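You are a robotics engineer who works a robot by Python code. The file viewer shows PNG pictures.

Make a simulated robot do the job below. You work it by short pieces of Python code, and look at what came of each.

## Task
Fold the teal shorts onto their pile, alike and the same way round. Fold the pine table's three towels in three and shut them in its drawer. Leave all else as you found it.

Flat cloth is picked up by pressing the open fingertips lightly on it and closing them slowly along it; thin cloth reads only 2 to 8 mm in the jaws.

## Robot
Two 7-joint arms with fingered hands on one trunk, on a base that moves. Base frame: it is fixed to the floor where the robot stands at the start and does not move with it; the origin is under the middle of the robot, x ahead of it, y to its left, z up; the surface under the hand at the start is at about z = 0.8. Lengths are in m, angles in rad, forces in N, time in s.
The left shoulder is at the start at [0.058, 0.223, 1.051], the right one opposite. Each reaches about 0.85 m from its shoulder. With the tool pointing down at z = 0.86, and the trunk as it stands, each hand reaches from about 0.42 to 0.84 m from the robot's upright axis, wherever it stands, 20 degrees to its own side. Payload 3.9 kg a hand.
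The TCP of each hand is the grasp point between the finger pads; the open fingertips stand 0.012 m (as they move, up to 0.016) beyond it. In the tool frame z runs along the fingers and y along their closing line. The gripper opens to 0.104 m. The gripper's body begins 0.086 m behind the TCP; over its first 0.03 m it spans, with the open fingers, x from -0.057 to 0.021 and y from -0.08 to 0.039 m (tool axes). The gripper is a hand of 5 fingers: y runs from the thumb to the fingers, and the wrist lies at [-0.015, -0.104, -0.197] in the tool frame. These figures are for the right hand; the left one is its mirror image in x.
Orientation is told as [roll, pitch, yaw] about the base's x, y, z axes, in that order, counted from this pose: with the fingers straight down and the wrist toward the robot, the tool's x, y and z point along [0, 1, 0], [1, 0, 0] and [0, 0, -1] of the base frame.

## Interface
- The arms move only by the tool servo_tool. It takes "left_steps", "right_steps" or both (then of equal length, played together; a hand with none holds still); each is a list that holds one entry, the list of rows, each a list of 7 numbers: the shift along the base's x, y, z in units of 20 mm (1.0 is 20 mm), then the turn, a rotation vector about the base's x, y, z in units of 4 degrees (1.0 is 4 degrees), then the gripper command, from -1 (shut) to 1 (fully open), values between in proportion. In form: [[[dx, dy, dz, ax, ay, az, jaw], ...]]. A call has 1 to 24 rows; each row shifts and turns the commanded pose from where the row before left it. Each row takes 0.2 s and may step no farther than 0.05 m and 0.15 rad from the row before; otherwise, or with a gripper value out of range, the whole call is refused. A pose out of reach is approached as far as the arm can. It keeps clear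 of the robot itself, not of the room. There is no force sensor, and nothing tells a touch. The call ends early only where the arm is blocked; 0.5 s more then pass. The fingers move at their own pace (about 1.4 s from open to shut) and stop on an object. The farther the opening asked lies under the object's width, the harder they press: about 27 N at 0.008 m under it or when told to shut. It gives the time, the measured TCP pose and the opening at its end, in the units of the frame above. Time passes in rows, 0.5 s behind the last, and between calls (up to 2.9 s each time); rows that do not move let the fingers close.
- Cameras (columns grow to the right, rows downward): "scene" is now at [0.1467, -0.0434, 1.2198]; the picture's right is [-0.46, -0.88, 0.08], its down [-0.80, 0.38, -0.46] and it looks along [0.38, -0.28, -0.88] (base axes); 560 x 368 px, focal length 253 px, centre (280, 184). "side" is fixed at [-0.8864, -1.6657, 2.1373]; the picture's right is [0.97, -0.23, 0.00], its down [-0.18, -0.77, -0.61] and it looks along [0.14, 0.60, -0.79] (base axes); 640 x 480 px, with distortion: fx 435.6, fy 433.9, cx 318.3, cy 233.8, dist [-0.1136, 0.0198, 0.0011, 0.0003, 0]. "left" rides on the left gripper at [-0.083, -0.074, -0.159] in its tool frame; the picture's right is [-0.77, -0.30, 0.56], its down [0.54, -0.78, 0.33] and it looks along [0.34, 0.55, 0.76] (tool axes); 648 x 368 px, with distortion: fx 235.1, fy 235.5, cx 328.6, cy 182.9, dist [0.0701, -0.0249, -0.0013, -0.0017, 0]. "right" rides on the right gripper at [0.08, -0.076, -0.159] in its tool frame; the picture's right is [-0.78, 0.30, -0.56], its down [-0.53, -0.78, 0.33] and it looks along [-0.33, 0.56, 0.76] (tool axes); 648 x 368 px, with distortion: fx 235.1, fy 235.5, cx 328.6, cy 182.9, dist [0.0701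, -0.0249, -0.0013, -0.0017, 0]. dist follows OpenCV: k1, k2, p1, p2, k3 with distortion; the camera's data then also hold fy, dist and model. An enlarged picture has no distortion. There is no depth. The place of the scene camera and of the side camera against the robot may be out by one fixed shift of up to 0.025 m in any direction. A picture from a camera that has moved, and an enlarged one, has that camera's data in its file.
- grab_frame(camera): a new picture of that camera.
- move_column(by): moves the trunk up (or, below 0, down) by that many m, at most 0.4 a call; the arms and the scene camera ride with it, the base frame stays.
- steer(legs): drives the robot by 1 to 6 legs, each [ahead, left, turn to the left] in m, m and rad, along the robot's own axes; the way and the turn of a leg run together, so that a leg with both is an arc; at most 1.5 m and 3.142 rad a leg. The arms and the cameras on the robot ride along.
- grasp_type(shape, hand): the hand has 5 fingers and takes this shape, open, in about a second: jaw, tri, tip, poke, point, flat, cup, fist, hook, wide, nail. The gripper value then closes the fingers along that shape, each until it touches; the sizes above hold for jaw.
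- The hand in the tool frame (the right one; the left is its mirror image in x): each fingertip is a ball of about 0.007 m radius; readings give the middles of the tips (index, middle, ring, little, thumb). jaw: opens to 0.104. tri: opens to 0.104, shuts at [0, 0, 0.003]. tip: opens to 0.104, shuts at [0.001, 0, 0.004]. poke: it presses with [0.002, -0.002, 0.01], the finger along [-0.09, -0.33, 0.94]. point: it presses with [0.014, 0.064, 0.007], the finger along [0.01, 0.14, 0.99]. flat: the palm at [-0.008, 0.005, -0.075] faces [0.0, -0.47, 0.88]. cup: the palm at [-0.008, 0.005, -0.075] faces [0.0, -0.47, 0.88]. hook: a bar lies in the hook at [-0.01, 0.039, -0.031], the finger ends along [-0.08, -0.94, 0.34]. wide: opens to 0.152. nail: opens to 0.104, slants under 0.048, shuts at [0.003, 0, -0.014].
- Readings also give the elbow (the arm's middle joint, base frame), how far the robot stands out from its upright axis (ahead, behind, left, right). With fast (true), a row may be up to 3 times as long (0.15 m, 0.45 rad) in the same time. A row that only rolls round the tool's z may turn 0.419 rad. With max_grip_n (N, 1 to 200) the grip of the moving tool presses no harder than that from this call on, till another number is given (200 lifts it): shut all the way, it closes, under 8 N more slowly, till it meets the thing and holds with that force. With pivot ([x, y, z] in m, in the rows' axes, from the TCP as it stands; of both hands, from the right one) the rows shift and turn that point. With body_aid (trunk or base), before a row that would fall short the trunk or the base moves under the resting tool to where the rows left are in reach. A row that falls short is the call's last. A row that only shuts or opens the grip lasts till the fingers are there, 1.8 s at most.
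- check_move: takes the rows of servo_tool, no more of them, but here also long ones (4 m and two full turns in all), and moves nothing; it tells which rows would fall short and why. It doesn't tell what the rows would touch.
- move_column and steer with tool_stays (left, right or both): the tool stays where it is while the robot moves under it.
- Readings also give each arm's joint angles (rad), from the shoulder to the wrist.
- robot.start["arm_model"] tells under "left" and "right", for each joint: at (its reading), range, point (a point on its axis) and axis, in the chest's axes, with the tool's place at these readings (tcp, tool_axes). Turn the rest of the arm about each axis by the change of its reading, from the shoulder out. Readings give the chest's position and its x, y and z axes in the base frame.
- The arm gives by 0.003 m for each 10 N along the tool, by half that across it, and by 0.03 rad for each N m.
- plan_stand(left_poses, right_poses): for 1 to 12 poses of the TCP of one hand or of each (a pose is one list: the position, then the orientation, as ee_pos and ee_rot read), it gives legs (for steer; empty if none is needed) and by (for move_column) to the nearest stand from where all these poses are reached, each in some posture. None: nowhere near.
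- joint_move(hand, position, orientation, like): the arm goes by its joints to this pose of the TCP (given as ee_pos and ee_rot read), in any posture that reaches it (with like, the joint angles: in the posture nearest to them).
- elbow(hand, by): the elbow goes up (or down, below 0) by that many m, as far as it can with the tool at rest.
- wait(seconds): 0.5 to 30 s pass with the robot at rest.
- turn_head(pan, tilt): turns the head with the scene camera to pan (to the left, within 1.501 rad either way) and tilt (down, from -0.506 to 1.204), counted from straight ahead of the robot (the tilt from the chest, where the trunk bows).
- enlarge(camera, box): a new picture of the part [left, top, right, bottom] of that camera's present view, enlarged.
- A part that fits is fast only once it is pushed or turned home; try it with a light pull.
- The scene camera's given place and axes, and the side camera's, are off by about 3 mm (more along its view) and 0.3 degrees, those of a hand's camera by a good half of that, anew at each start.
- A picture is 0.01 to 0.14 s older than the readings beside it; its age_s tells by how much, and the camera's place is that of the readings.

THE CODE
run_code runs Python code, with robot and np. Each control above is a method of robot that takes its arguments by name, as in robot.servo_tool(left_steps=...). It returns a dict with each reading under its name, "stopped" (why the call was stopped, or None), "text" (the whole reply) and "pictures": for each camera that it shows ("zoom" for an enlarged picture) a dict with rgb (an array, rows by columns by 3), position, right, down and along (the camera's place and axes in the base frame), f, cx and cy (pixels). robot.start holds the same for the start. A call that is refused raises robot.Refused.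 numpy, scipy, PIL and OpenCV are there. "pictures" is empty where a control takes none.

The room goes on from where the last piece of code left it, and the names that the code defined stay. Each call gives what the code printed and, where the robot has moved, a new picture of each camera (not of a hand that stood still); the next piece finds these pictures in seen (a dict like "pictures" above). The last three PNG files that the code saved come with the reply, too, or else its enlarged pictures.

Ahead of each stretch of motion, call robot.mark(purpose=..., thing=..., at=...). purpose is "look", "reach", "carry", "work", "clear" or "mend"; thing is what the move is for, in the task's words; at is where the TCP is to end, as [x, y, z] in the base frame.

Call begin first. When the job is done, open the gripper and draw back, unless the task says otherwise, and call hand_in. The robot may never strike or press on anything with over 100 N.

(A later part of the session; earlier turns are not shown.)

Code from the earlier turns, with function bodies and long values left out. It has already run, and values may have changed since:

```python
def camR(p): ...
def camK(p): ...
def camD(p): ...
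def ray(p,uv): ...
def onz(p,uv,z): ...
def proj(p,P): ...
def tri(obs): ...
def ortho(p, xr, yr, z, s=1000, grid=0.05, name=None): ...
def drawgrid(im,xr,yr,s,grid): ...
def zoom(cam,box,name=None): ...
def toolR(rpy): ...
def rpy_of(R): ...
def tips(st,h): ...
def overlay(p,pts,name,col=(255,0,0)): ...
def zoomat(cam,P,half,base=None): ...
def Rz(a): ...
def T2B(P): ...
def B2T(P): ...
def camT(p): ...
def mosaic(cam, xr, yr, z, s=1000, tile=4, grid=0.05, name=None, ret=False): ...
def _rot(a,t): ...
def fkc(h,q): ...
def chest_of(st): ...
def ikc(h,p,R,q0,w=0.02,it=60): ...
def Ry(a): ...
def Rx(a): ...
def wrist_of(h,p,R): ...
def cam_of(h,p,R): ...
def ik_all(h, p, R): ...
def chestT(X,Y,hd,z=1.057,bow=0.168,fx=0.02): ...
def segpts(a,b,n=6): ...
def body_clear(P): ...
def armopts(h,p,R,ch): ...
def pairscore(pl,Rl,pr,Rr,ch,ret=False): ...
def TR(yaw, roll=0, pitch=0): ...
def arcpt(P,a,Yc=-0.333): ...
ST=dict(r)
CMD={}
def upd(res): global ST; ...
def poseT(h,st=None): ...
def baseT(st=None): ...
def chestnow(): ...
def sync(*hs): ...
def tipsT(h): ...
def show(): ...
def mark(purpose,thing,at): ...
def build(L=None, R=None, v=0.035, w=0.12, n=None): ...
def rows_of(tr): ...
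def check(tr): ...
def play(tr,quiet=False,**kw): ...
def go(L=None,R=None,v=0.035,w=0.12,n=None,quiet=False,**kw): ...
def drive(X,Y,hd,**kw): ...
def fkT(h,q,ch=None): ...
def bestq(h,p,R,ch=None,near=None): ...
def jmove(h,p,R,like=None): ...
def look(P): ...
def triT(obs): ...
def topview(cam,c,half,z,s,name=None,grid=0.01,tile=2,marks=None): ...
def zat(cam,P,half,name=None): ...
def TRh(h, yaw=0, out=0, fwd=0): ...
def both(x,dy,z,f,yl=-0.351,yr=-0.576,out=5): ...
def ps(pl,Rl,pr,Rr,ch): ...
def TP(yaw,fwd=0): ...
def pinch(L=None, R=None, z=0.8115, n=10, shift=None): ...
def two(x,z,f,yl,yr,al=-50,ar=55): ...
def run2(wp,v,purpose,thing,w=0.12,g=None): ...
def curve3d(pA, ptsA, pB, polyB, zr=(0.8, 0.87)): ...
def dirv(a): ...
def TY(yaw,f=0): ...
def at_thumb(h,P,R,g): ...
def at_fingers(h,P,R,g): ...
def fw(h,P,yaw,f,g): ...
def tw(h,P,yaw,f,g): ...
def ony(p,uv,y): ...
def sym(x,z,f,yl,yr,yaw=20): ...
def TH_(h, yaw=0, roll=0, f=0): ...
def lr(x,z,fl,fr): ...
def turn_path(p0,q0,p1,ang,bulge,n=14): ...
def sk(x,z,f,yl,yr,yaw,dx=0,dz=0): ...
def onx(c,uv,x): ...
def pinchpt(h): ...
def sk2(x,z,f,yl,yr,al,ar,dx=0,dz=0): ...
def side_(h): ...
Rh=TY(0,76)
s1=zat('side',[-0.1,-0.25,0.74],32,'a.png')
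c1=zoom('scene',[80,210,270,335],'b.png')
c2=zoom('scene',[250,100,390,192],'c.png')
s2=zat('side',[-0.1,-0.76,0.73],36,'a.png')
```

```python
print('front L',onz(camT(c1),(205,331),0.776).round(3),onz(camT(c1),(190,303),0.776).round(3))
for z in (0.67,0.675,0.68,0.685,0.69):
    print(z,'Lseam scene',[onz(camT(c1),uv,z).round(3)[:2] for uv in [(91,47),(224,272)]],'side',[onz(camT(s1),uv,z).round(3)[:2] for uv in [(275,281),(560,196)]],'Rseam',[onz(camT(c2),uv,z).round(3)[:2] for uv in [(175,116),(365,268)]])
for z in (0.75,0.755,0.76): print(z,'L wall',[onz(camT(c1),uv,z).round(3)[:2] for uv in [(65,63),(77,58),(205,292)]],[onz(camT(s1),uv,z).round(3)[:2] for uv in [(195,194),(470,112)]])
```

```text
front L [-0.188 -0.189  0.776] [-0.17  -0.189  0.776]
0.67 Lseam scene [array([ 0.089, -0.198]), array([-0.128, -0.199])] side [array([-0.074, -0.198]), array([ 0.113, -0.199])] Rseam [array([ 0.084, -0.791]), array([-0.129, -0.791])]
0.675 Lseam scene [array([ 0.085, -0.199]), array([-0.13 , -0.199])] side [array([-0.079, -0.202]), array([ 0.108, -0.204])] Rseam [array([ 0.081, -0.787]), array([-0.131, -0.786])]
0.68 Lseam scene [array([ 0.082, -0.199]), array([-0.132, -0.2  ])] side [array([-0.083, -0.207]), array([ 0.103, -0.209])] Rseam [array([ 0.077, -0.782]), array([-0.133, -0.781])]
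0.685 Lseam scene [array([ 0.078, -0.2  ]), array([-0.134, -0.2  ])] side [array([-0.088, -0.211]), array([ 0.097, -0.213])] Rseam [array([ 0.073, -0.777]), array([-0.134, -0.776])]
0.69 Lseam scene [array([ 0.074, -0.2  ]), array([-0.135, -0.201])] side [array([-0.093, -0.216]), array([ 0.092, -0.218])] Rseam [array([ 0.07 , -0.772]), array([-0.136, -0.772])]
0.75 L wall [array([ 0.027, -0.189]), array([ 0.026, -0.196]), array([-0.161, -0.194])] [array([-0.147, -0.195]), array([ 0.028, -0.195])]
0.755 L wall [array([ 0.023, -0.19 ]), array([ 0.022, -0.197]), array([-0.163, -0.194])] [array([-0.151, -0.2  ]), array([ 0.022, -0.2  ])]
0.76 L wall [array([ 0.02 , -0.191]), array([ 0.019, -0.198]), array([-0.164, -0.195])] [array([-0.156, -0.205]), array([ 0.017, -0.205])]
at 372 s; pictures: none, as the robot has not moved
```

```python
R=[([-0.295,-0.475,0.7192],Rh,0.0)]
tr=build(R=R,v=0.011);c=check(tr)
if 'fall short' not in c['text']:
    mark('work','drawer',R[-1][0]);play(tr);print(tipsT('right'))
    zat('side',[-0.1,-0.49,0.74],70,'c.png')
```

```text
check: every row is in reach
right fingertips at the last pose, as now bent (base frame): [[0.05, -0.416, 0.722], [0.053, -0.433, 0.724], [0.056, -0.449, 0.725], [0.047, -0.466, 0.732], [0.048, -0.421, 0.713]]
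left [ 0.229  -0.0605  0.9212] [  0.2 -10.  -24.2] w 0.0591 err [-0.001  -0.0005  0.0012] q [1.419, 0.398, -0.796, 1.25, 0.892, -1.236, 0.166] elb [-0.13  0.15  0.97]
right [-0.2916 -0.4748  0.7182] [ -0.9 -76.3   0.9] w 0.0058 err [ 0.0034  0.0002 -0.001 ] q [-0.962, 0.223, 0.077, 1.88, 0.232, 1.218, 0.002] elb [-0.7  -0.48  0.9 ]
base -0.48 -0.186 -0.4 chest [-0.462 -0.188  1.058] bow 0.166 t 373.5 stopped None
[[-0.2898 -0.4696  0.7215]
 [-0.29   -0.4851  0.7233]
 [-0.2896 -0.5026  0.724 ]
 [-0.3007 -0.5174  0.7306]
 [-0.2919 -0.473   0.7116]]
at 374 s; pictures: scene, right, side, c.png
```

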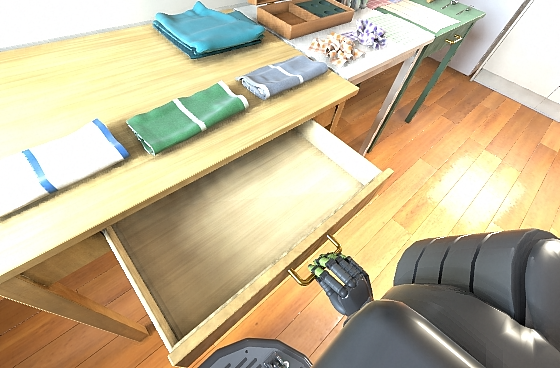

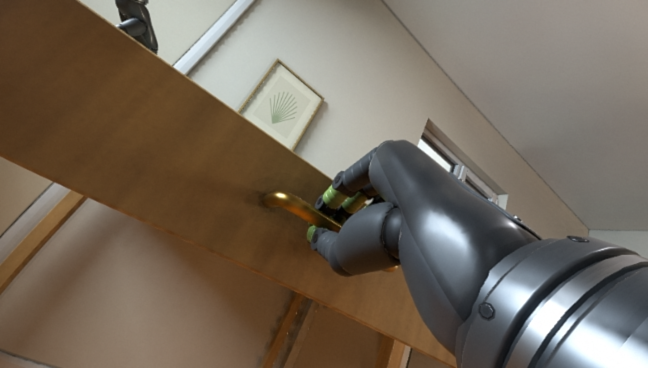

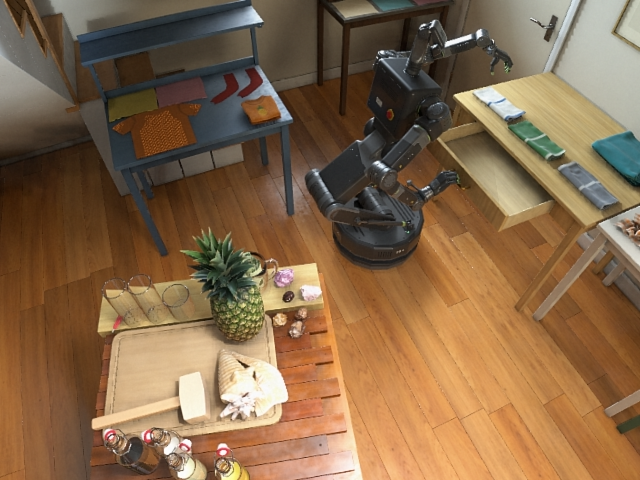

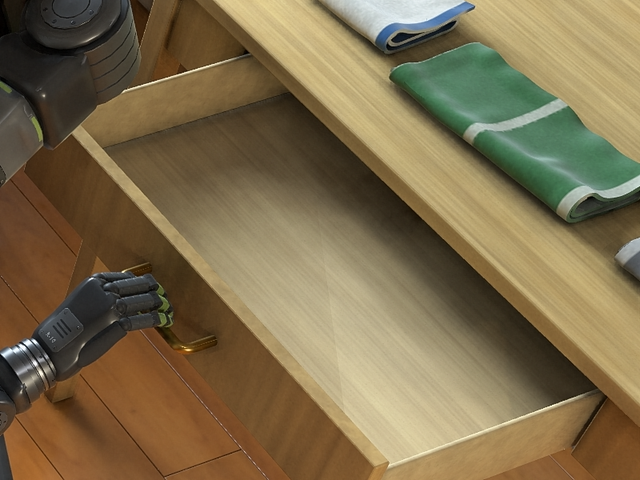

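```python
mark('work','drawer',[-0.385,-0.475,0.7192])
for x in (-0.318,-0.341,-0.363,-0.385):
    ok=go(R=[([x,-0.475,0.7192],Rh,0.0)],n=2,quiet=True);e=poseT('right')[0]-CMD['right'][0];print(x,e.round(4),ST['right_gripper_width'])
    if not ok or e[0]>0.0062: break
show();zat('side',[-0.15,-0.49,0.74],75,'c.png')
```

```text
-0.318 [ 0.0035  0.0003 -0.0009] 0.0053
-0.341 [ 0.0031  0.0004 -0.0009] 0.0054
-0.363 [ 0.0106  0.0003 -0.0009] 0.0051
left [ 0.231  -0.0598  0.9197] [  0.2  -9.9 -24.2] w 0.0591 err [ 0.001   0.0002 -0.0003] q [1.419, 0.398, -0.796, 1.25, 0.892, -1.236, 0.166] elb [-0.13  0.15  0.97]
right [-0.3524 -0.4747  0.7183] [ -1.5 -76.4   1.6] w 0.0051 err [ 0.0106  0.0003 -0.0009] q [-1.072, 0.206, 0.075, 1.803, 0.209, 1.405, 0.021] elb [-0.72 -0.48  0.93]
base -0.479 -0.186 -0.3 chest [-0.459 -0.188  1.057] bow 0.168 t 376.0 stopped None
at 376 s; pictures: scene, right, side, c.png
```

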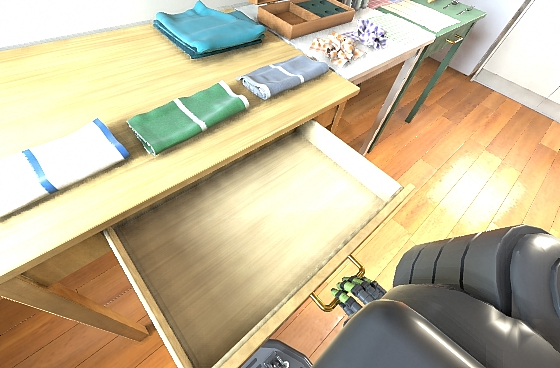

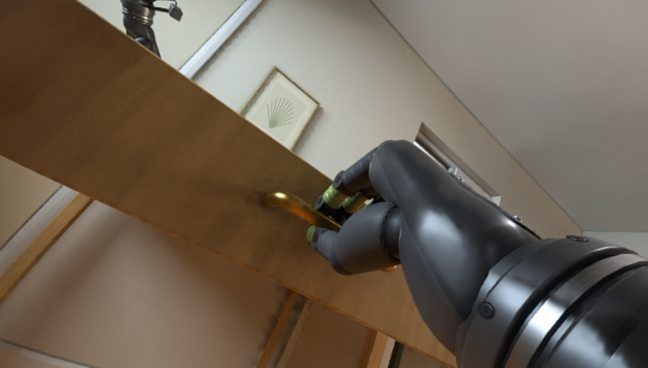

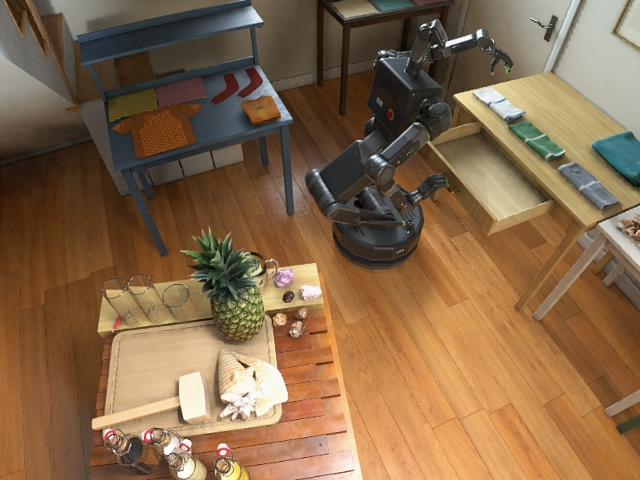

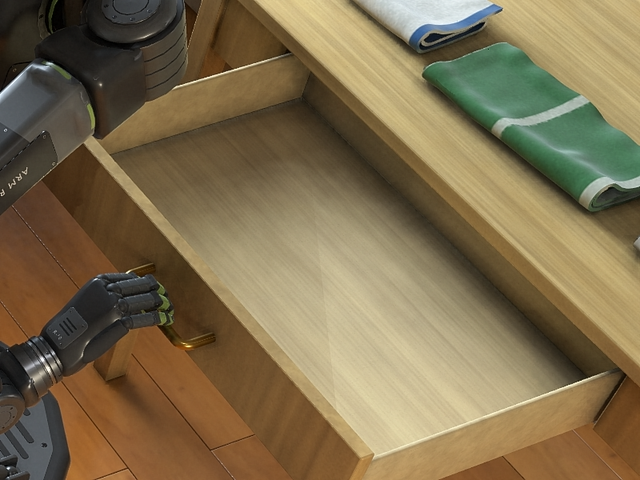

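```python
R=[([-0.3525,-0.475,0.7195],Rh,0.0),([-0.3525,-0.475,0.7205],Rh,0.036),([-0.375,-0.475,0.7215],Rh,0.04),([-0.40,-0.478,0.728],TY(0,74),0.045)]
tr=build(R=R,v=[0.01,0.01,0.012,0.015]);tr=build(R=R,v=[0.01,0.0003,0.012,0.015]);c=check(tr)
if 'fall short' not in c['text']:
    mark('clear','drawer',R[-1][0]);play(tr)
    s1=zat('side',[0.0,-0.25,0.72],36,'a.png');zat('scene',[-0.36,-0.49,0.72],60,'b.png')
```

```text
check: every row is in reach
right fingertips at the last pose, as now bent (base frame): [[-0.052, -0.438, 0.732], [-0.05, -0.454, 0.733], [-0.046, -0.47, 0.734], [-0.055, -0.487, 0.741], [-0.054, -0.443, 0.721]]
left [ 0.2278 -0.0602  0.9221] [  0.2 -10.1 -24.3] w 0.0591 err [-0.0022 -0.0002  0.0021] q [1.421, 0.398, -0.796, 1.251, 0.892, -1.237, 0.166] elb [-0.13  0.15  0.97]
right [-0.3993 -0.4773  0.7291] [ -0.8 -74.3   0.9] w 0.0433 err [0.0007 0.0007 0.0011] q [-1.152, 0.0, 0.262, 1.794, 0.028, 1.464, 0.255] elb [-0.74 -0.42  0.95]
base -0.48 -0.186 -0.4 chest [-0.463 -0.187  1.057] bow 0.166 t 379.8 stopped None
at 380 s; pictures: scene, right, left, side, a.png, b.png
```

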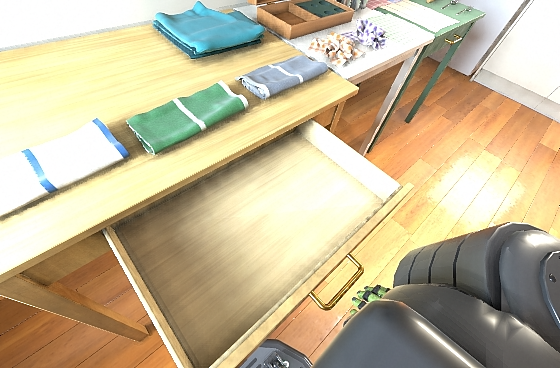

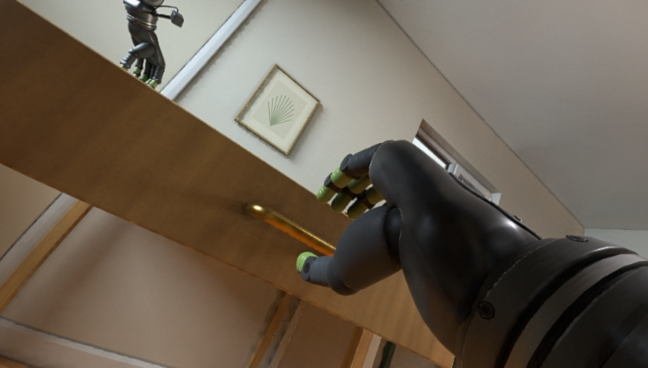

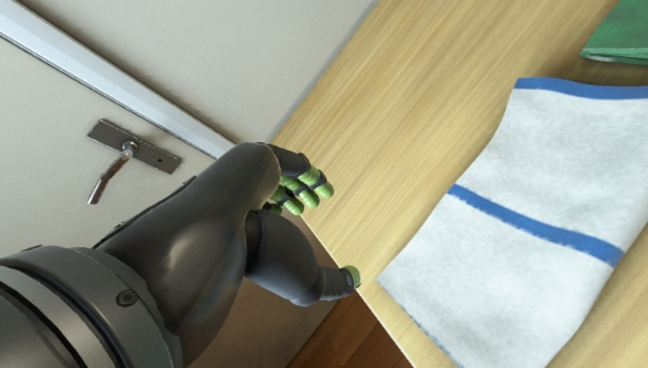

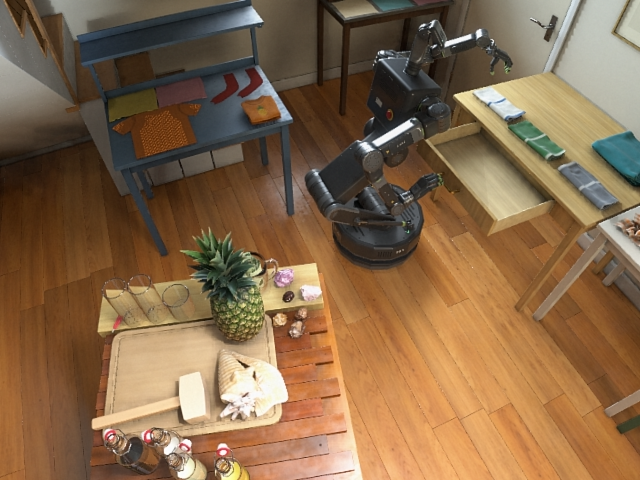

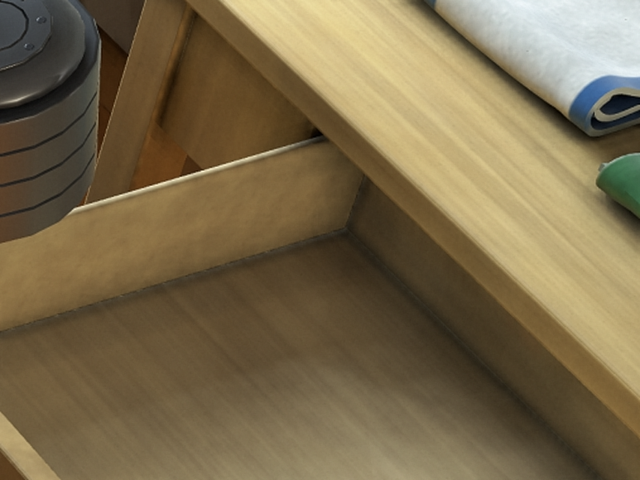

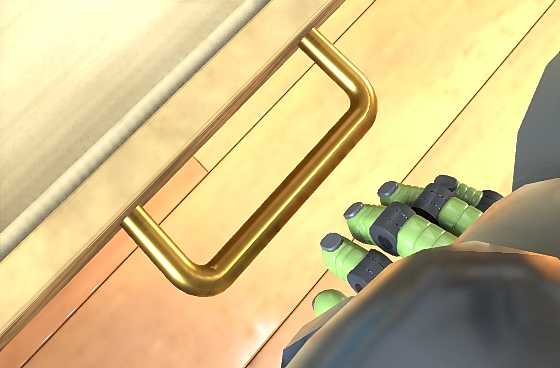

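```python
print('back corner',onz(camT(s1),(348,231),0.673).round(3),onz(camT(s1),(0,331),0.673).round(3))
mark('reach','white towel',[-0.47,-0.62,0.82])
upd(robot.move_column(by=0.09));sync();show()
drive(-0.55,-0.33,0);look([-0.03,-0.33,0.76])
```

```text
back corner [ 0.07  -0.204  0.673] [-0.183 -0.198  0.673]
left [ 0.2276 -0.0604  1.0113] [  0.1 -10.  -24.2] w 0.0591 err [0. 0. 0.] q [1.276, 0.236, -0.564, 1.054, 0.73, -1.258, -0.026] elb [-0.15  0.1   1.05]
right [-0.3997 -0.4768  0.8182] [  0.2 -74.1  -0.1] w 0.0433 err [0. 0. 0.] q [-1.161, -0.117, 0.368, 1.82, -0.106, 1.379, 0.394] elb [-0.75 -0.38  1.02]
base -0.48 -0.186 -0.4 chest [-0.494 -0.187  1.15 ] bow 0.058 t 381.5 stopped None
left [ 0.1568 -0.1994  1.0126] [  0.2 -10.1 -23.8] w 0.0591 err [0. 0. 0.] q [1.278, 0.236, -0.565, 1.056, 0.73, -1.258, -0.024] elb [-0.22 -0.04  1.05]
right [-0.4672 -0.6215  0.8189] [  0.2 -74.2   0.4] w 0.0433 err [0. 0. 0.] q [-1.161, -0.117, 0.37, 1.82, -0.106, 1.381, 0.396] elb [-0.82 -0.53  1.02]
base -0.549 -0.332 0.5 chest [-0.564 -0.332  1.151] bow 0.058 t 383.6 stopped None
at 385 s; pictures: scene, right, left, side
```

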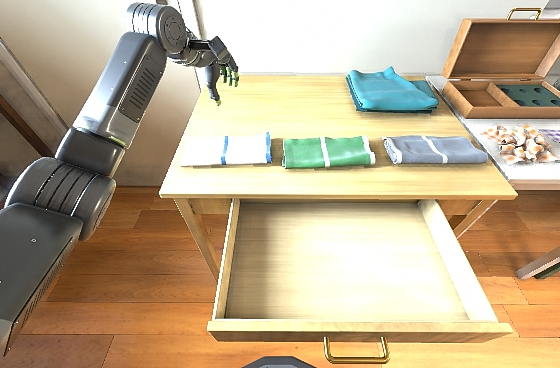

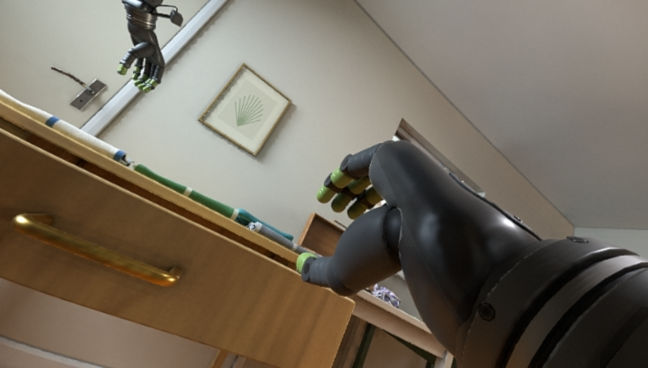

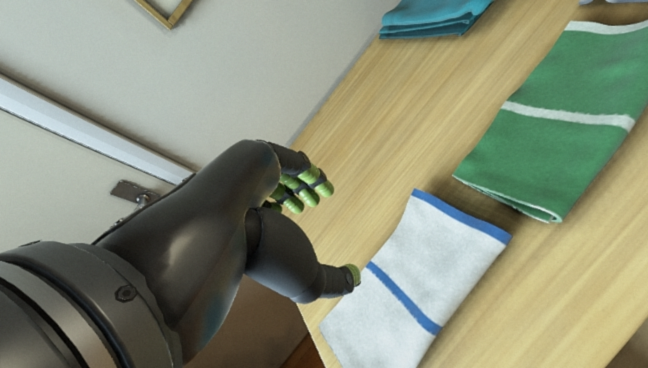

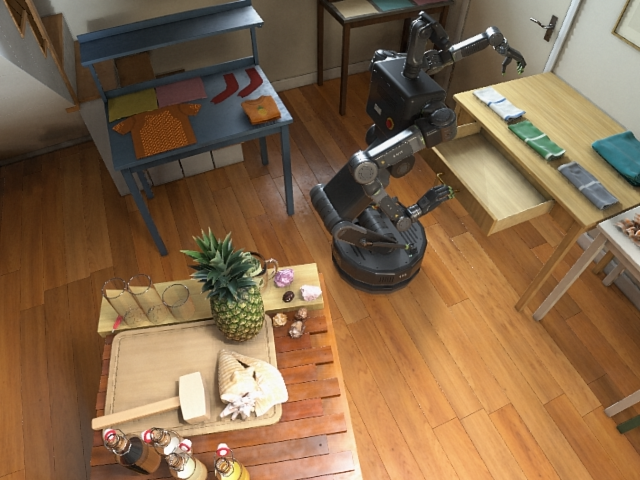

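```python
mosaic('scene',(0.02,0.3),(-1.0,0.03),0.812,s=1250,tile=4,name='a.png');mosaic('scene',(-0.40,0.12),(-0.86,-0.12),0.675,s=1200,tile=3,name='b.png')
def shoulder(h):
    cp,cR=chestnow();return cp+cR@np.array(robot.start['arm_model'][h][1]['point'] if isinstance(robot.start['arm_model'][h],list) else robot.start['arm_model'][h]['joints'][1]['point'])
try: print(shoulder('left'),shoulder('right'))
except Exception as e: print(e,robot.start['arm_model']['left'].keys())
for h,p,R in [('left',[0.115,-0.075,0.815],TY(-18,14)),('right',[0.125,-0.262,0.815],TY(18,14)),('left',[0.105,-0.39,0.815],TY(-20,14)),('right',[0.12,-0.565,0.815],TY(20,14)),('left',[-0.21,-0.258,0.70],TY(-20,10)),('right',[-0.21,-0.435,0.70],TY(20,10))]:
    q=bestq(h,p,R);print(h,p,None if q is None else q.round(2))
```

```text
'joints' dict_keys(['at', 'range', 'point', 'axis', 'slides', 'tcp', 'tool_axes'])
left [0.115, -0.075, 0.815] [ 1.36  0.75 -1.66  1.21  1.13 -0.39  0.43]
right [0.125, -0.262, 0.815] [ 1.4   0.02 -1.75  0.88  0.7  -0.65  1.09]
left [0.105, -0.39, 0.815] [ 1.41  0.09 -1.77  1.03  0.66 -0.66  1.14]
right [0.12, -0.565, 0.815] [ 1.35  0.72 -1.65  1.21  1.12 -0.4   0.43]
left [-0.21, -0.258, 0.7] [ 0.18  0.61 -0.99  2.11 -0.17 -1.05  0.88]
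right [-0.21, -0.435, 0.7] [ 1.15  0.73 -2.14  2.14 -0.21 -1.14  1.81]
at 385 s; pictures: a.png, b.png
```

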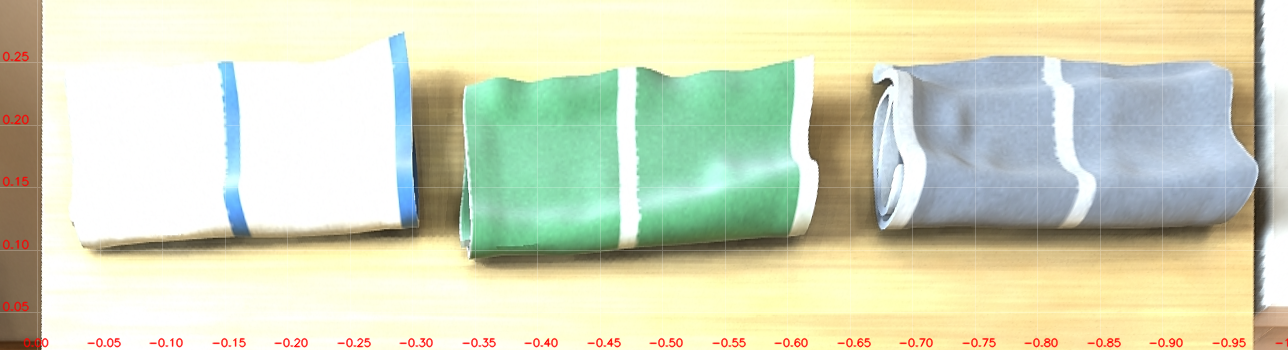

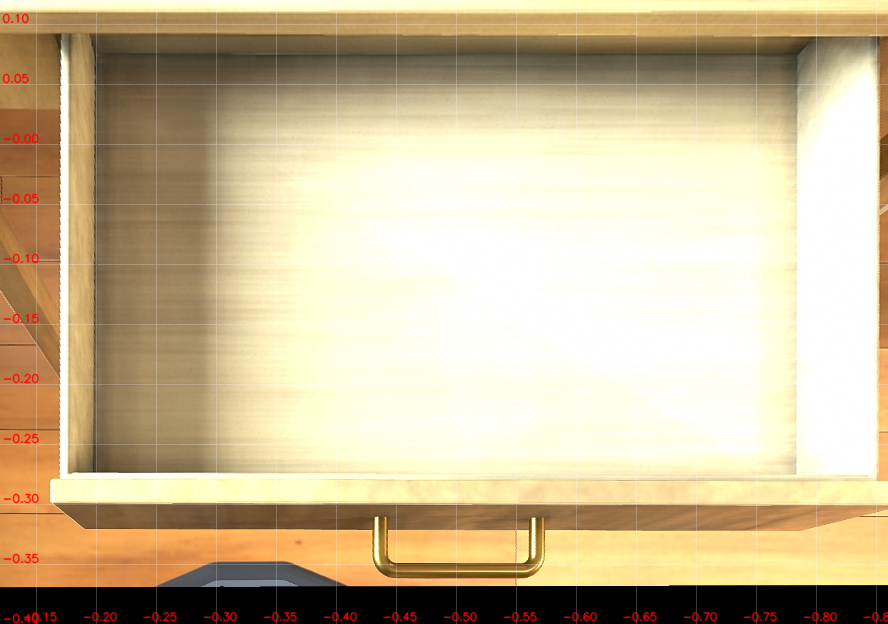

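```python
p=robot.grab_frame(camera='left')['pictures']['left'];print(camT(p)['position'] if isinstance(camT(p),dict) else camT(p))
mosaic('left',(0.04,0.3),(-0.66,0.0),0.814,s=1900,tile=3,grid=0.02,name='a.png');zat('side',[0.15,-0.29,0.815],16,'b.png');zat('side',[0.15,-0.62,0.815],18,'c.png')
```

```text
[ 0.0312 -0.2334  1.1552]
at 385 s; pictures: a.png, b.png, c.png
```

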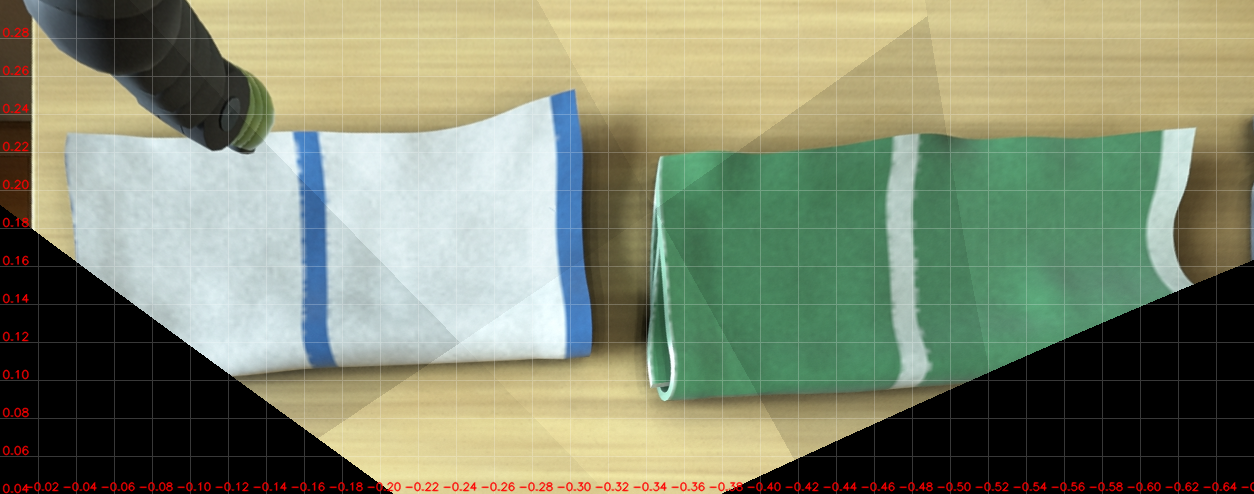

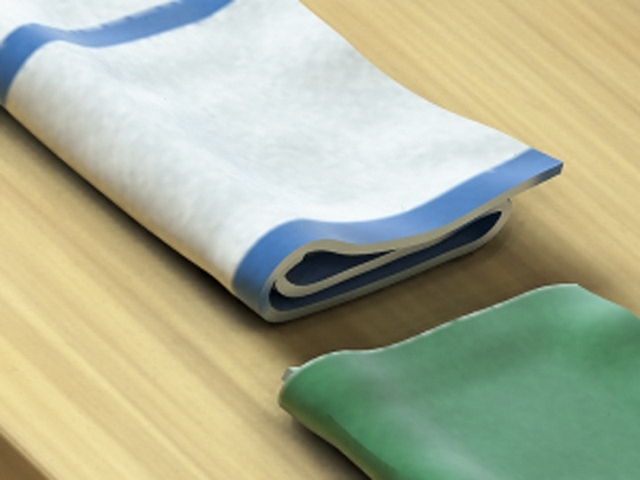

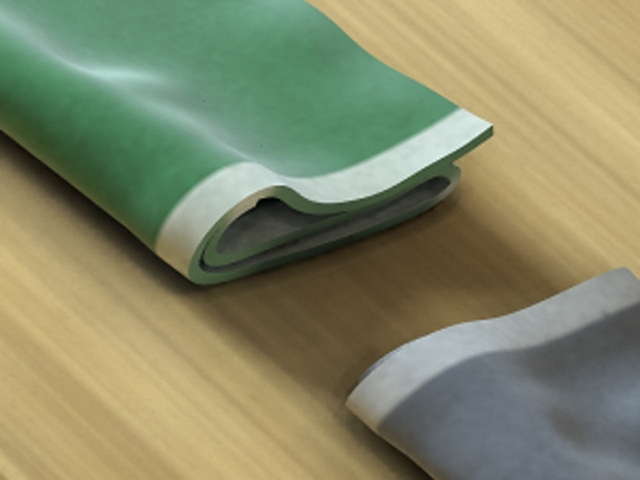

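```python
PL0=np.array([0.1125,-0.073,0.8187]);PR0=np.array([0.1265,-0.268,0.8189])
L=[([0.15,-0.17,0.99],TY(-23,11),0.056),([0.135,-0.12,0.945],TY(-21,13),0.052),([0.115,-0.08,0.89],TY(-18,15),0.047),(PL0+[0,0,0.028],TY(-18,15),0.046),(PL0,TY(-18,15),0.046)]
R=[([-0.36,-0.64,0.868],TY(8,68),0.045),([-0.16,-0.53,0.892],TY(18,48),0.047),([0.085,-0.30,0.89],TY(18,20),0.048),(PR0+[0,0,0.028],TY(18,15),0.048),(PR0,TY(18,15),0.048)]
tr=build(L=L,R=R,v=[0.035,0.042,0.042,0.022,0.009]);c=check(tr)
if 'fall short' not in c['text']:
    mark('reach','white towel',PR0);play(tr);print(tipsT('left'),tipsT('right'))
    zat('right',PL0,70,'a.png');zat('left',PR0,70,'b.png');zat('side',PR0+[0.02,-0.02,0],20,'c.png')
```

```text
check: every row is in reach
left fingertips at the last pose, as now bent (base frame): [[0.417, 0.035, 0.822], [0.419, 0.051, 0.822], [0.42, 0.067, 0.826], [0.422, 0.083, 0.838], [0.345, 0.05, 0.804]]
right fingertips at the last pose, as now bent (base frame): [[0.451, -0.125, 0.822], [0.459, -0.14, 0.822], [0.466, -0.154, 0.826], [0.472, -0.169, 0.838], [0.402, -0.158, 0.808]]
left [ 0.1136 -0.0725  0.82  ] [  0.1 -15.1 -18.2] w 0.0457 err [0.0011 0.0005 0.0013] q [0.764, 0.489, -0.443, 1.257, 0.766, -0.873, -0.134] elb [-0.32  0.04  0.94]
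right [ 0.1275 -0.2667  0.8211] [ -0.2 -15.1  18.1] w 0.0473 err [0.001  0.0013 0.0022] q [1.059, -0.019, -1.0, 0.939, 0.288, -0.834, 0.637] elb [-0.24 -0.53  0.98]
base -0.549 -0.332 0.5 chest [-0.562 -0.331  1.151] bow 0.058 t 390.4 stopped None
[[ 0.1404 -0.0876  0.8245]
 [ 0.1463 -0.0712  0.825 ]
 [ 0.1507 -0.0559  0.8282]
 [ 0.1539 -0.0404  0.8405]
 [ 0.0857 -0.0631  0.8088]] [[ 0.1546 -0.2513  0.8253]
 [ 0.1603 -0.2673  0.825 ]
 [ 0.1652 -0.2839  0.8294]
 [ 0.168  -0.2984  0.8421]
 [ 0.0995 -0.2761  0.8104]]
at 390 s; pictures: scene, right, left, side, a.png, b.png, c.png
```

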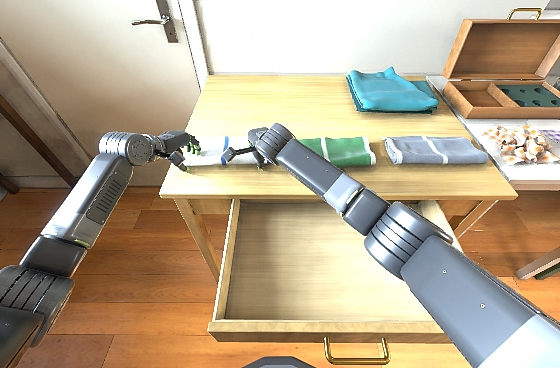

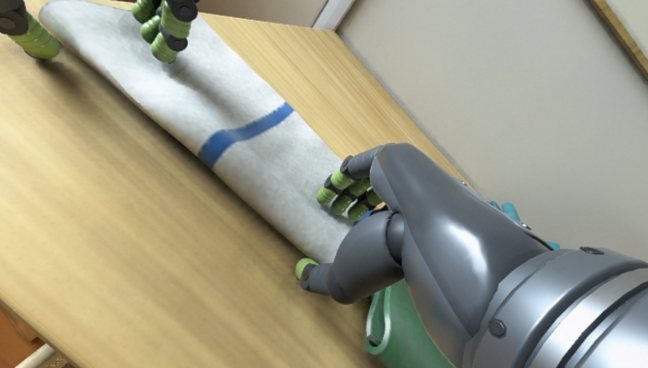

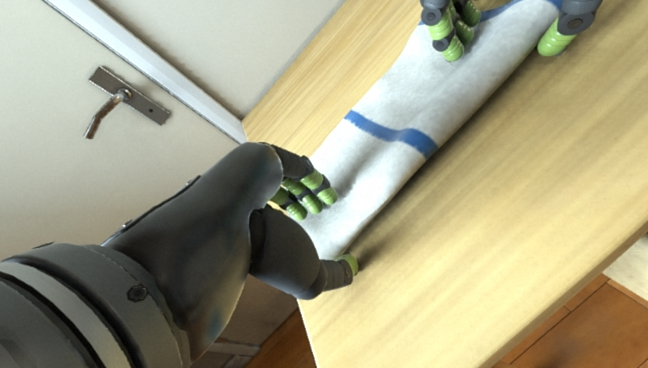

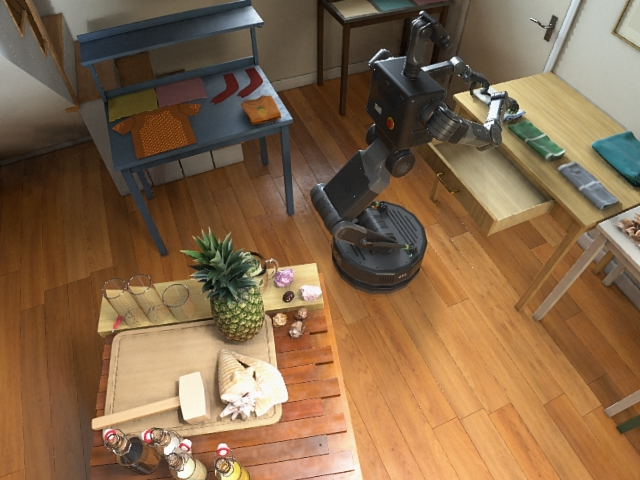

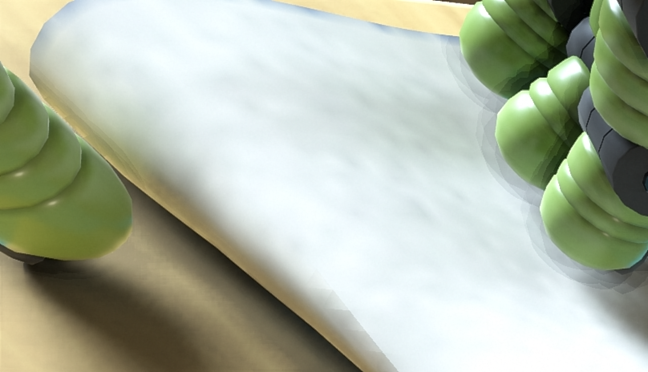

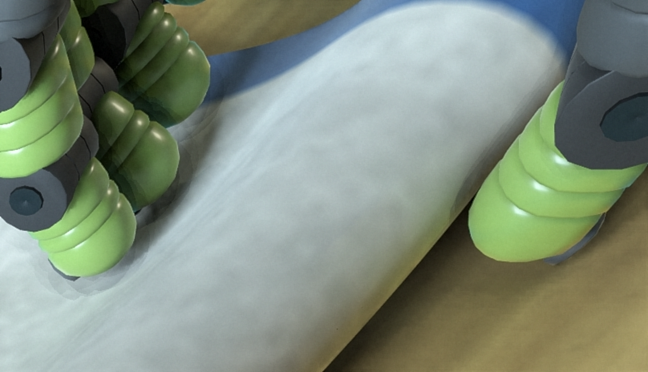

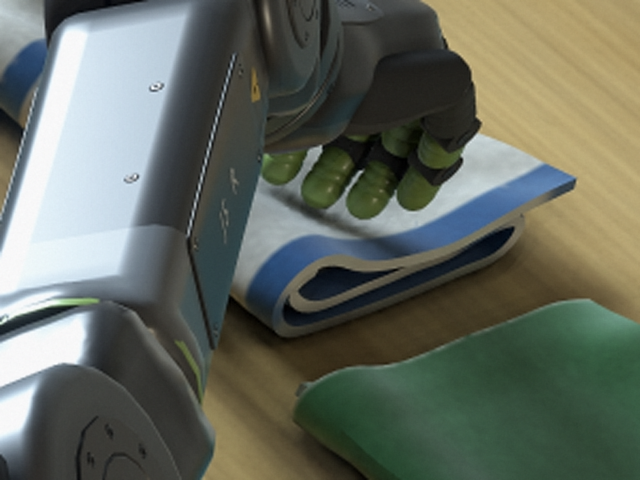

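```python
L=[([0.115,-0.0738,0.8168],TY(-18,13),0.04),([0.121,-0.0757,0.8192],TY(-18,15),0.024),([0.126,-0.0773,0.8205],TY(-18,22),0.0),([0.126,-0.0773,0.8206],TY(-18,22),0.0)]
R=[([0.1275,-0.2677,0.816],TY(18,13),0.042),([0.131,-0.2665,0.8185],TY(18,15),0.025),([0.134,-0.2655,0.82],TY(18,22),0.0),([0.134,-0.2655,0.8201],TY(18,22),0.0)]
go(L=L,R=R,v=[0.002,0.002,0.0012,0.00004]);print(tipsT('left'),tipsT('right'))
zat('right',poseT('left')[0],80,'a.png');zat('left',poseT('right')[0],80,'b.png');zat('side',PR0+[0.02,-0.02,0],20,'c.png')
```

```text
left [ 0.1284 -0.0773  0.8187] [ -0.  -21.9 -18. ] w 0.0085 err [ 0.0024  0.     -0.0019] q [0.73, 0.471, -0.421, 1.239, 0.782, -0.723, -0.182] elb [-0.33  0.03  0.93]
right [ 0.134  -0.2649  0.82  ] [  0.1 -22.1  17.8] w 0.0103 err [ 0.      0.0006 -0.0001] q [1.016, 0.012, -1.025, 0.991, 0.143, -0.735, 0.768] elb [-0.25 -0.54  0.97]
base -0.549 -0.332 0.5 chest [-0.561 -0.331  1.151] bow 0.06 t 394.2 stopped None
[[ 0.1409 -0.0865  0.8199]
 [ 0.1449 -0.0705  0.8191]
 [ 0.1431 -0.0523  0.8213]
 [ 0.1442 -0.0373  0.8325]
 [ 0.1251 -0.0785  0.8175]] [[ 0.1483 -0.2541  0.8214]
 [ 0.1507 -0.2719  0.8206]
 [ 0.1499 -0.2888  0.8221]
 [ 0.1503 -0.3035  0.8342]
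 [ 0.1308 -0.2646  0.8189]]
at 394 s; pictures: scene, right, left, side, a.png, b.png, c.png
```

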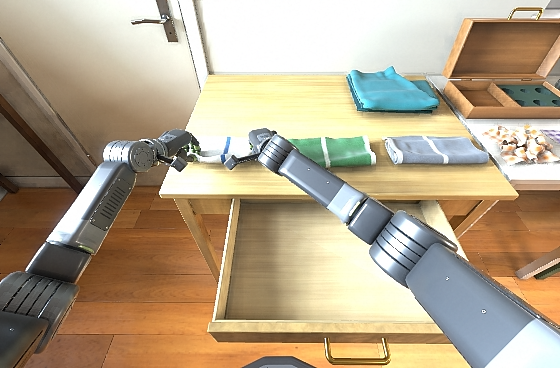

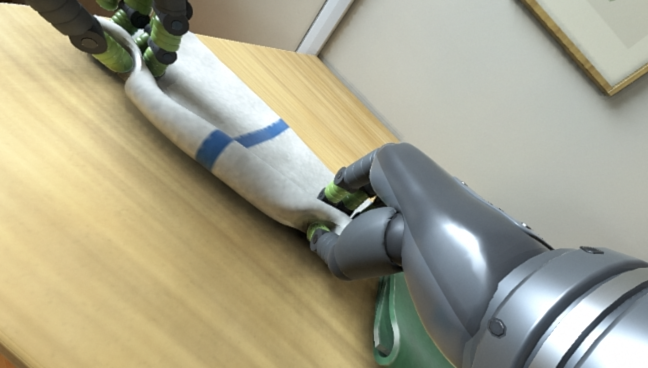

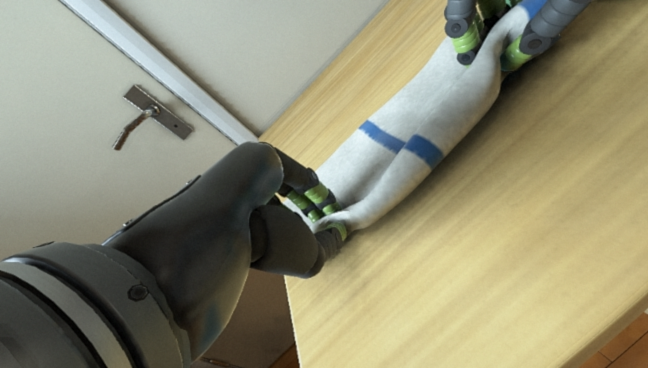

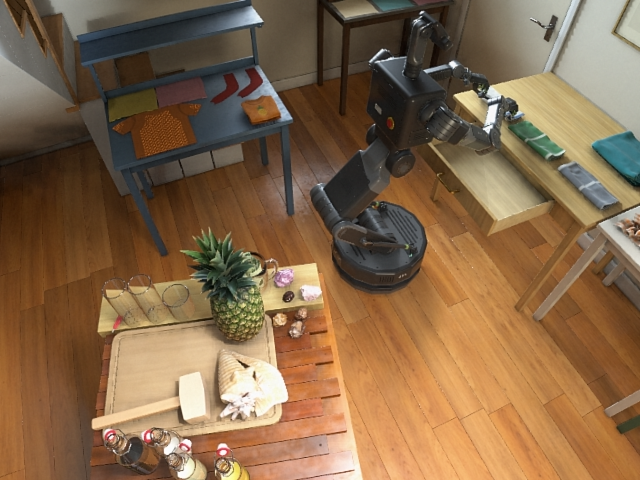

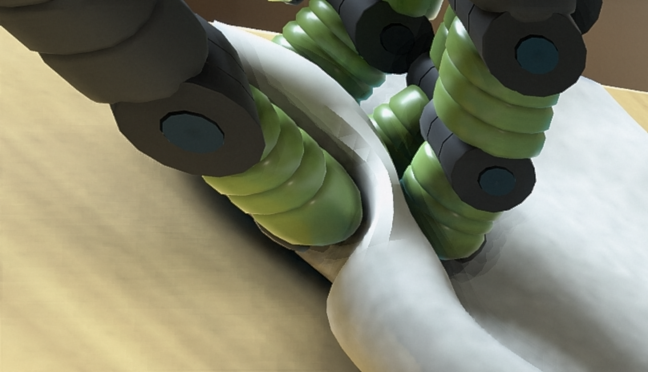

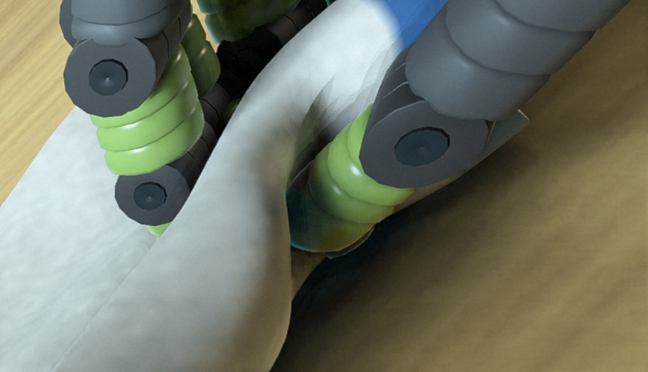

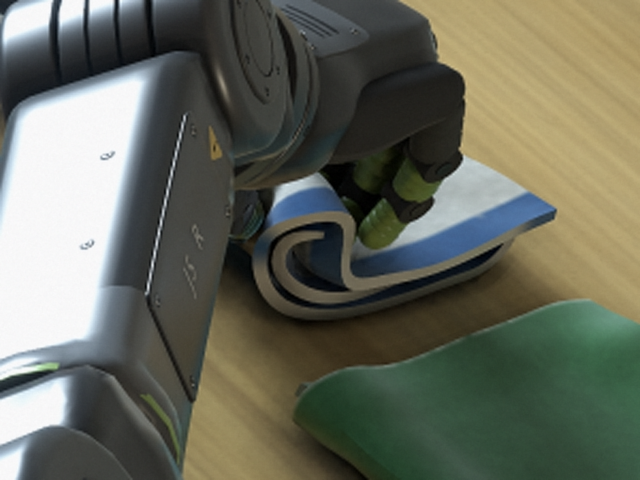

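```python
def pk(x,z,f,yc,half,yaw,dx=0.0,dz=0.0): return ([x+dx,yc+half,z+dz],TY(-yaw,f)),([x-dx,yc-half,z-dz],TY(yaw,f))
hw=0.094
wp=[pk(0.122,0.845,26,-0.1714,hw,18,-0.004),pk(0.085,0.895,33,-0.175,hw,18,-0.003),pk(0.0,0.92,38,-0.22,hw,18,-0.002),pk(-0.085,0.89,42,-0.34,hw,18,-0.002),pk(-0.10,0.83,42,-0.40,hw,18,-0.002)]
run2(wp,[0.01,0.018,0.025,0.028,0.02],'carry','white towel')
zat('side',[-0.07,-0.42,0.78],45,'c.png');zat('scene',[-0.07,-0.40,0.78],110,'a.png')
```

```text
check: every row is in reach
left fingertips at the last pose, as now bent (base frame): [[0.223, -0.229, 0.834], [0.225, -0.213, 0.833], [0.22, -0.195, 0.832], [0.215, -0.179, 0.842], [0.208, -0.223, 0.825]]
right fingertips at the last pose, as now bent (base frame): [[0.256, -0.394, 0.836], [0.262, -0.41, 0.835], [0.265, -0.428, 0.834], [0.265, -0.444, 0.844], [0.243, -0.405, 0.827]]
left [-0.0997 -0.3056  0.8279] [ -0.2 -41.8 -17.9] w 0.0085 err [ 0.0023  0.0004 -0.0021] q [-0.003, 0.209, -0.588, 2.073, -0.433, -0.62, 0.56] elb [-0.53 -0.05  0.83]
right [-0.0978 -0.4936  0.8299] [ -0.1 -41.7  18.1] w 0.0097 err [ 0.0002  0.0004 -0.0001] q [0.147, 0.899, -0.747, 2.159, -0.602, -0.614, 1.36] elb [-0.49 -0.8   0.94]
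base -0.549 -0.332 0.5 chest [-0.564 -0.333  1.151] bow 0.058 t 399.4 stopped None
at 400 s; pictures: scene, right, left, side, c.png, a.png
```

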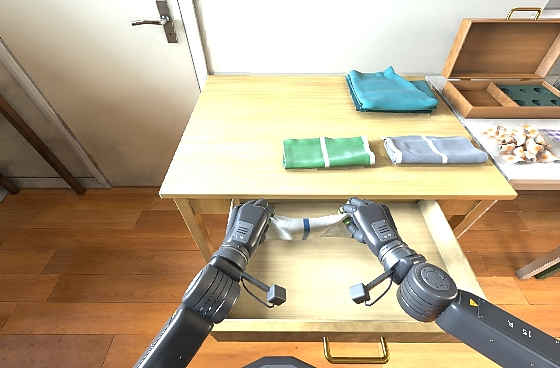

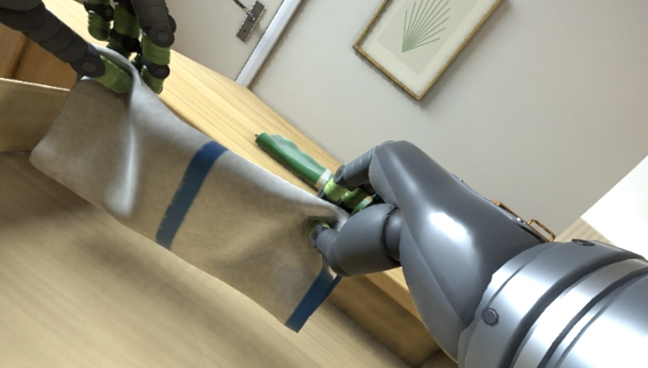

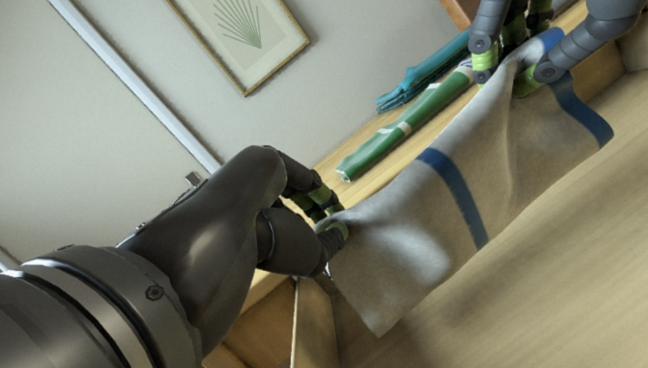

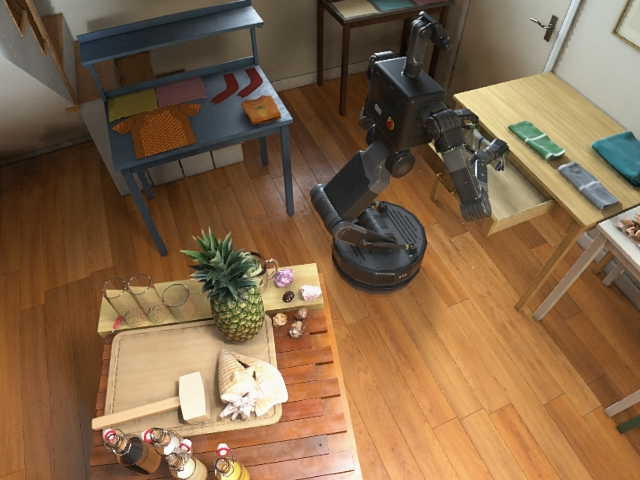

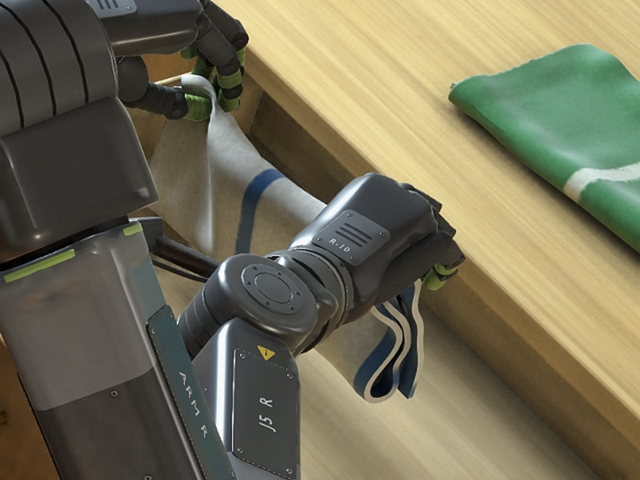

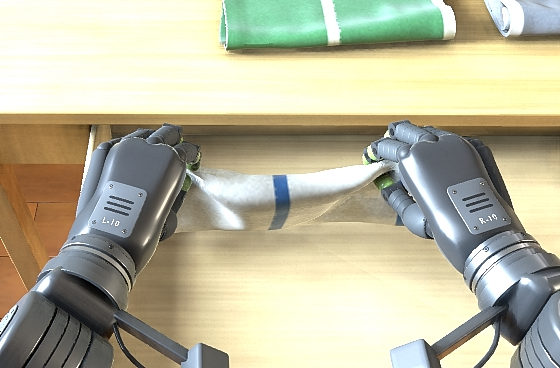

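```python
pl=seen['left'];pr=seen['right']
print(triT([(pr,(31,158)),(pl,(378,337))]));print(triT([(pr,(297,331)),(pl,(612,138))]));print(triT([(pr,(162,246)),(pl,(481,246))]))
print(tipsT('left'),tipsT('right'))
```

```text
(array([-0.1054, -0.2769,  0.7313]), [array([-1.7,  0.9]), array([-0.8, -1.4])])
(array([-0.1015, -0.5307,  0.7463]), [array([-0.4,  0.7]), array([-0.7, -0.4])])
(array([-0.099 , -0.3964,  0.7334]), [array([ 0.8, -0.7]), array([0.8, 0.7])])
[[-0.0891 -0.3151  0.8335]
 [-0.0839 -0.2988  0.8326]
 [-0.0863 -0.2802  0.8324]
 [-0.0885 -0.2641  0.8417]
 [-0.1019 -0.307   0.8263]] [[-0.0855 -0.4824  0.8376]
 [-0.0821 -0.5008  0.8351]
 [-0.084  -0.5179  0.8339]
 [-0.0862 -0.5336  0.8446]
 [-0.102  -0.4913  0.8289]]
at 400 s; pictures: none, as the robot has not moved
```

```python
yc=-0.40
wp=[pk(-0.056,0.803,35,yc,hw,18,-0.002),pk(-0.066,0.78,30,yc,hw,18,-0.002,0.001),pk(-0.105,0.745,23,yc,hw,18,-0.002,0.001),pk(-0.135,0.714,18,yc,hw,18,-0.002,0.001)]
run2(wp,[0.018,0.014,0.016,0.014],'carry','white towel')
zat('side',[-0.15,-0.42,0.74],60,'c.png');zat('scene',[-0.09,-0.40,0.70],100,'a.png')
```

```text
check: every row is in reach
left fingertips at the last pose, as now bent (base frame): [[0.19, -0.236, 0.712], [0.192, -0.219, 0.712], [0.187, -0.201, 0.715], [0.186, -0.186, 0.727], [0.173, -0.231, 0.712]]
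right fingertips at the last pose, as now bent (base frame): [[0.223, -0.399, 0.713], [0.229, -0.416, 0.713], [0.231, -0.433, 0.714], [0.236, -0.448, 0.727], [0.208, -0.412, 0.713]]
left [-0.1348 -0.3057  0.7132] [  0.1 -18.  -18. ] w 0.0073 err [ 0.0022  0.0003 -0.0018] q [0.058, 0.23, -0.677, 1.927, -0.243, -0.902, 0.515] elb [-0.51 -0.05  0.83]
right [-0.1325 -0.4941  0.7127] [  0.1 -18.2  17.8] w 0.0089 err [ 0.0005 -0.0001 -0.0003] q [0.328, 0.888, -1.021, 2.019, -0.185, -0.752, 1.147] elb [-0.45 -0.8   0.94]
base -0.549 -0.332 0.5 chest [-0.563 -0.333  1.15 ] bow 0.058 t 403.0 stopped None
at 403 s; pictures: scene, right, left, side, c.png, a.png
```

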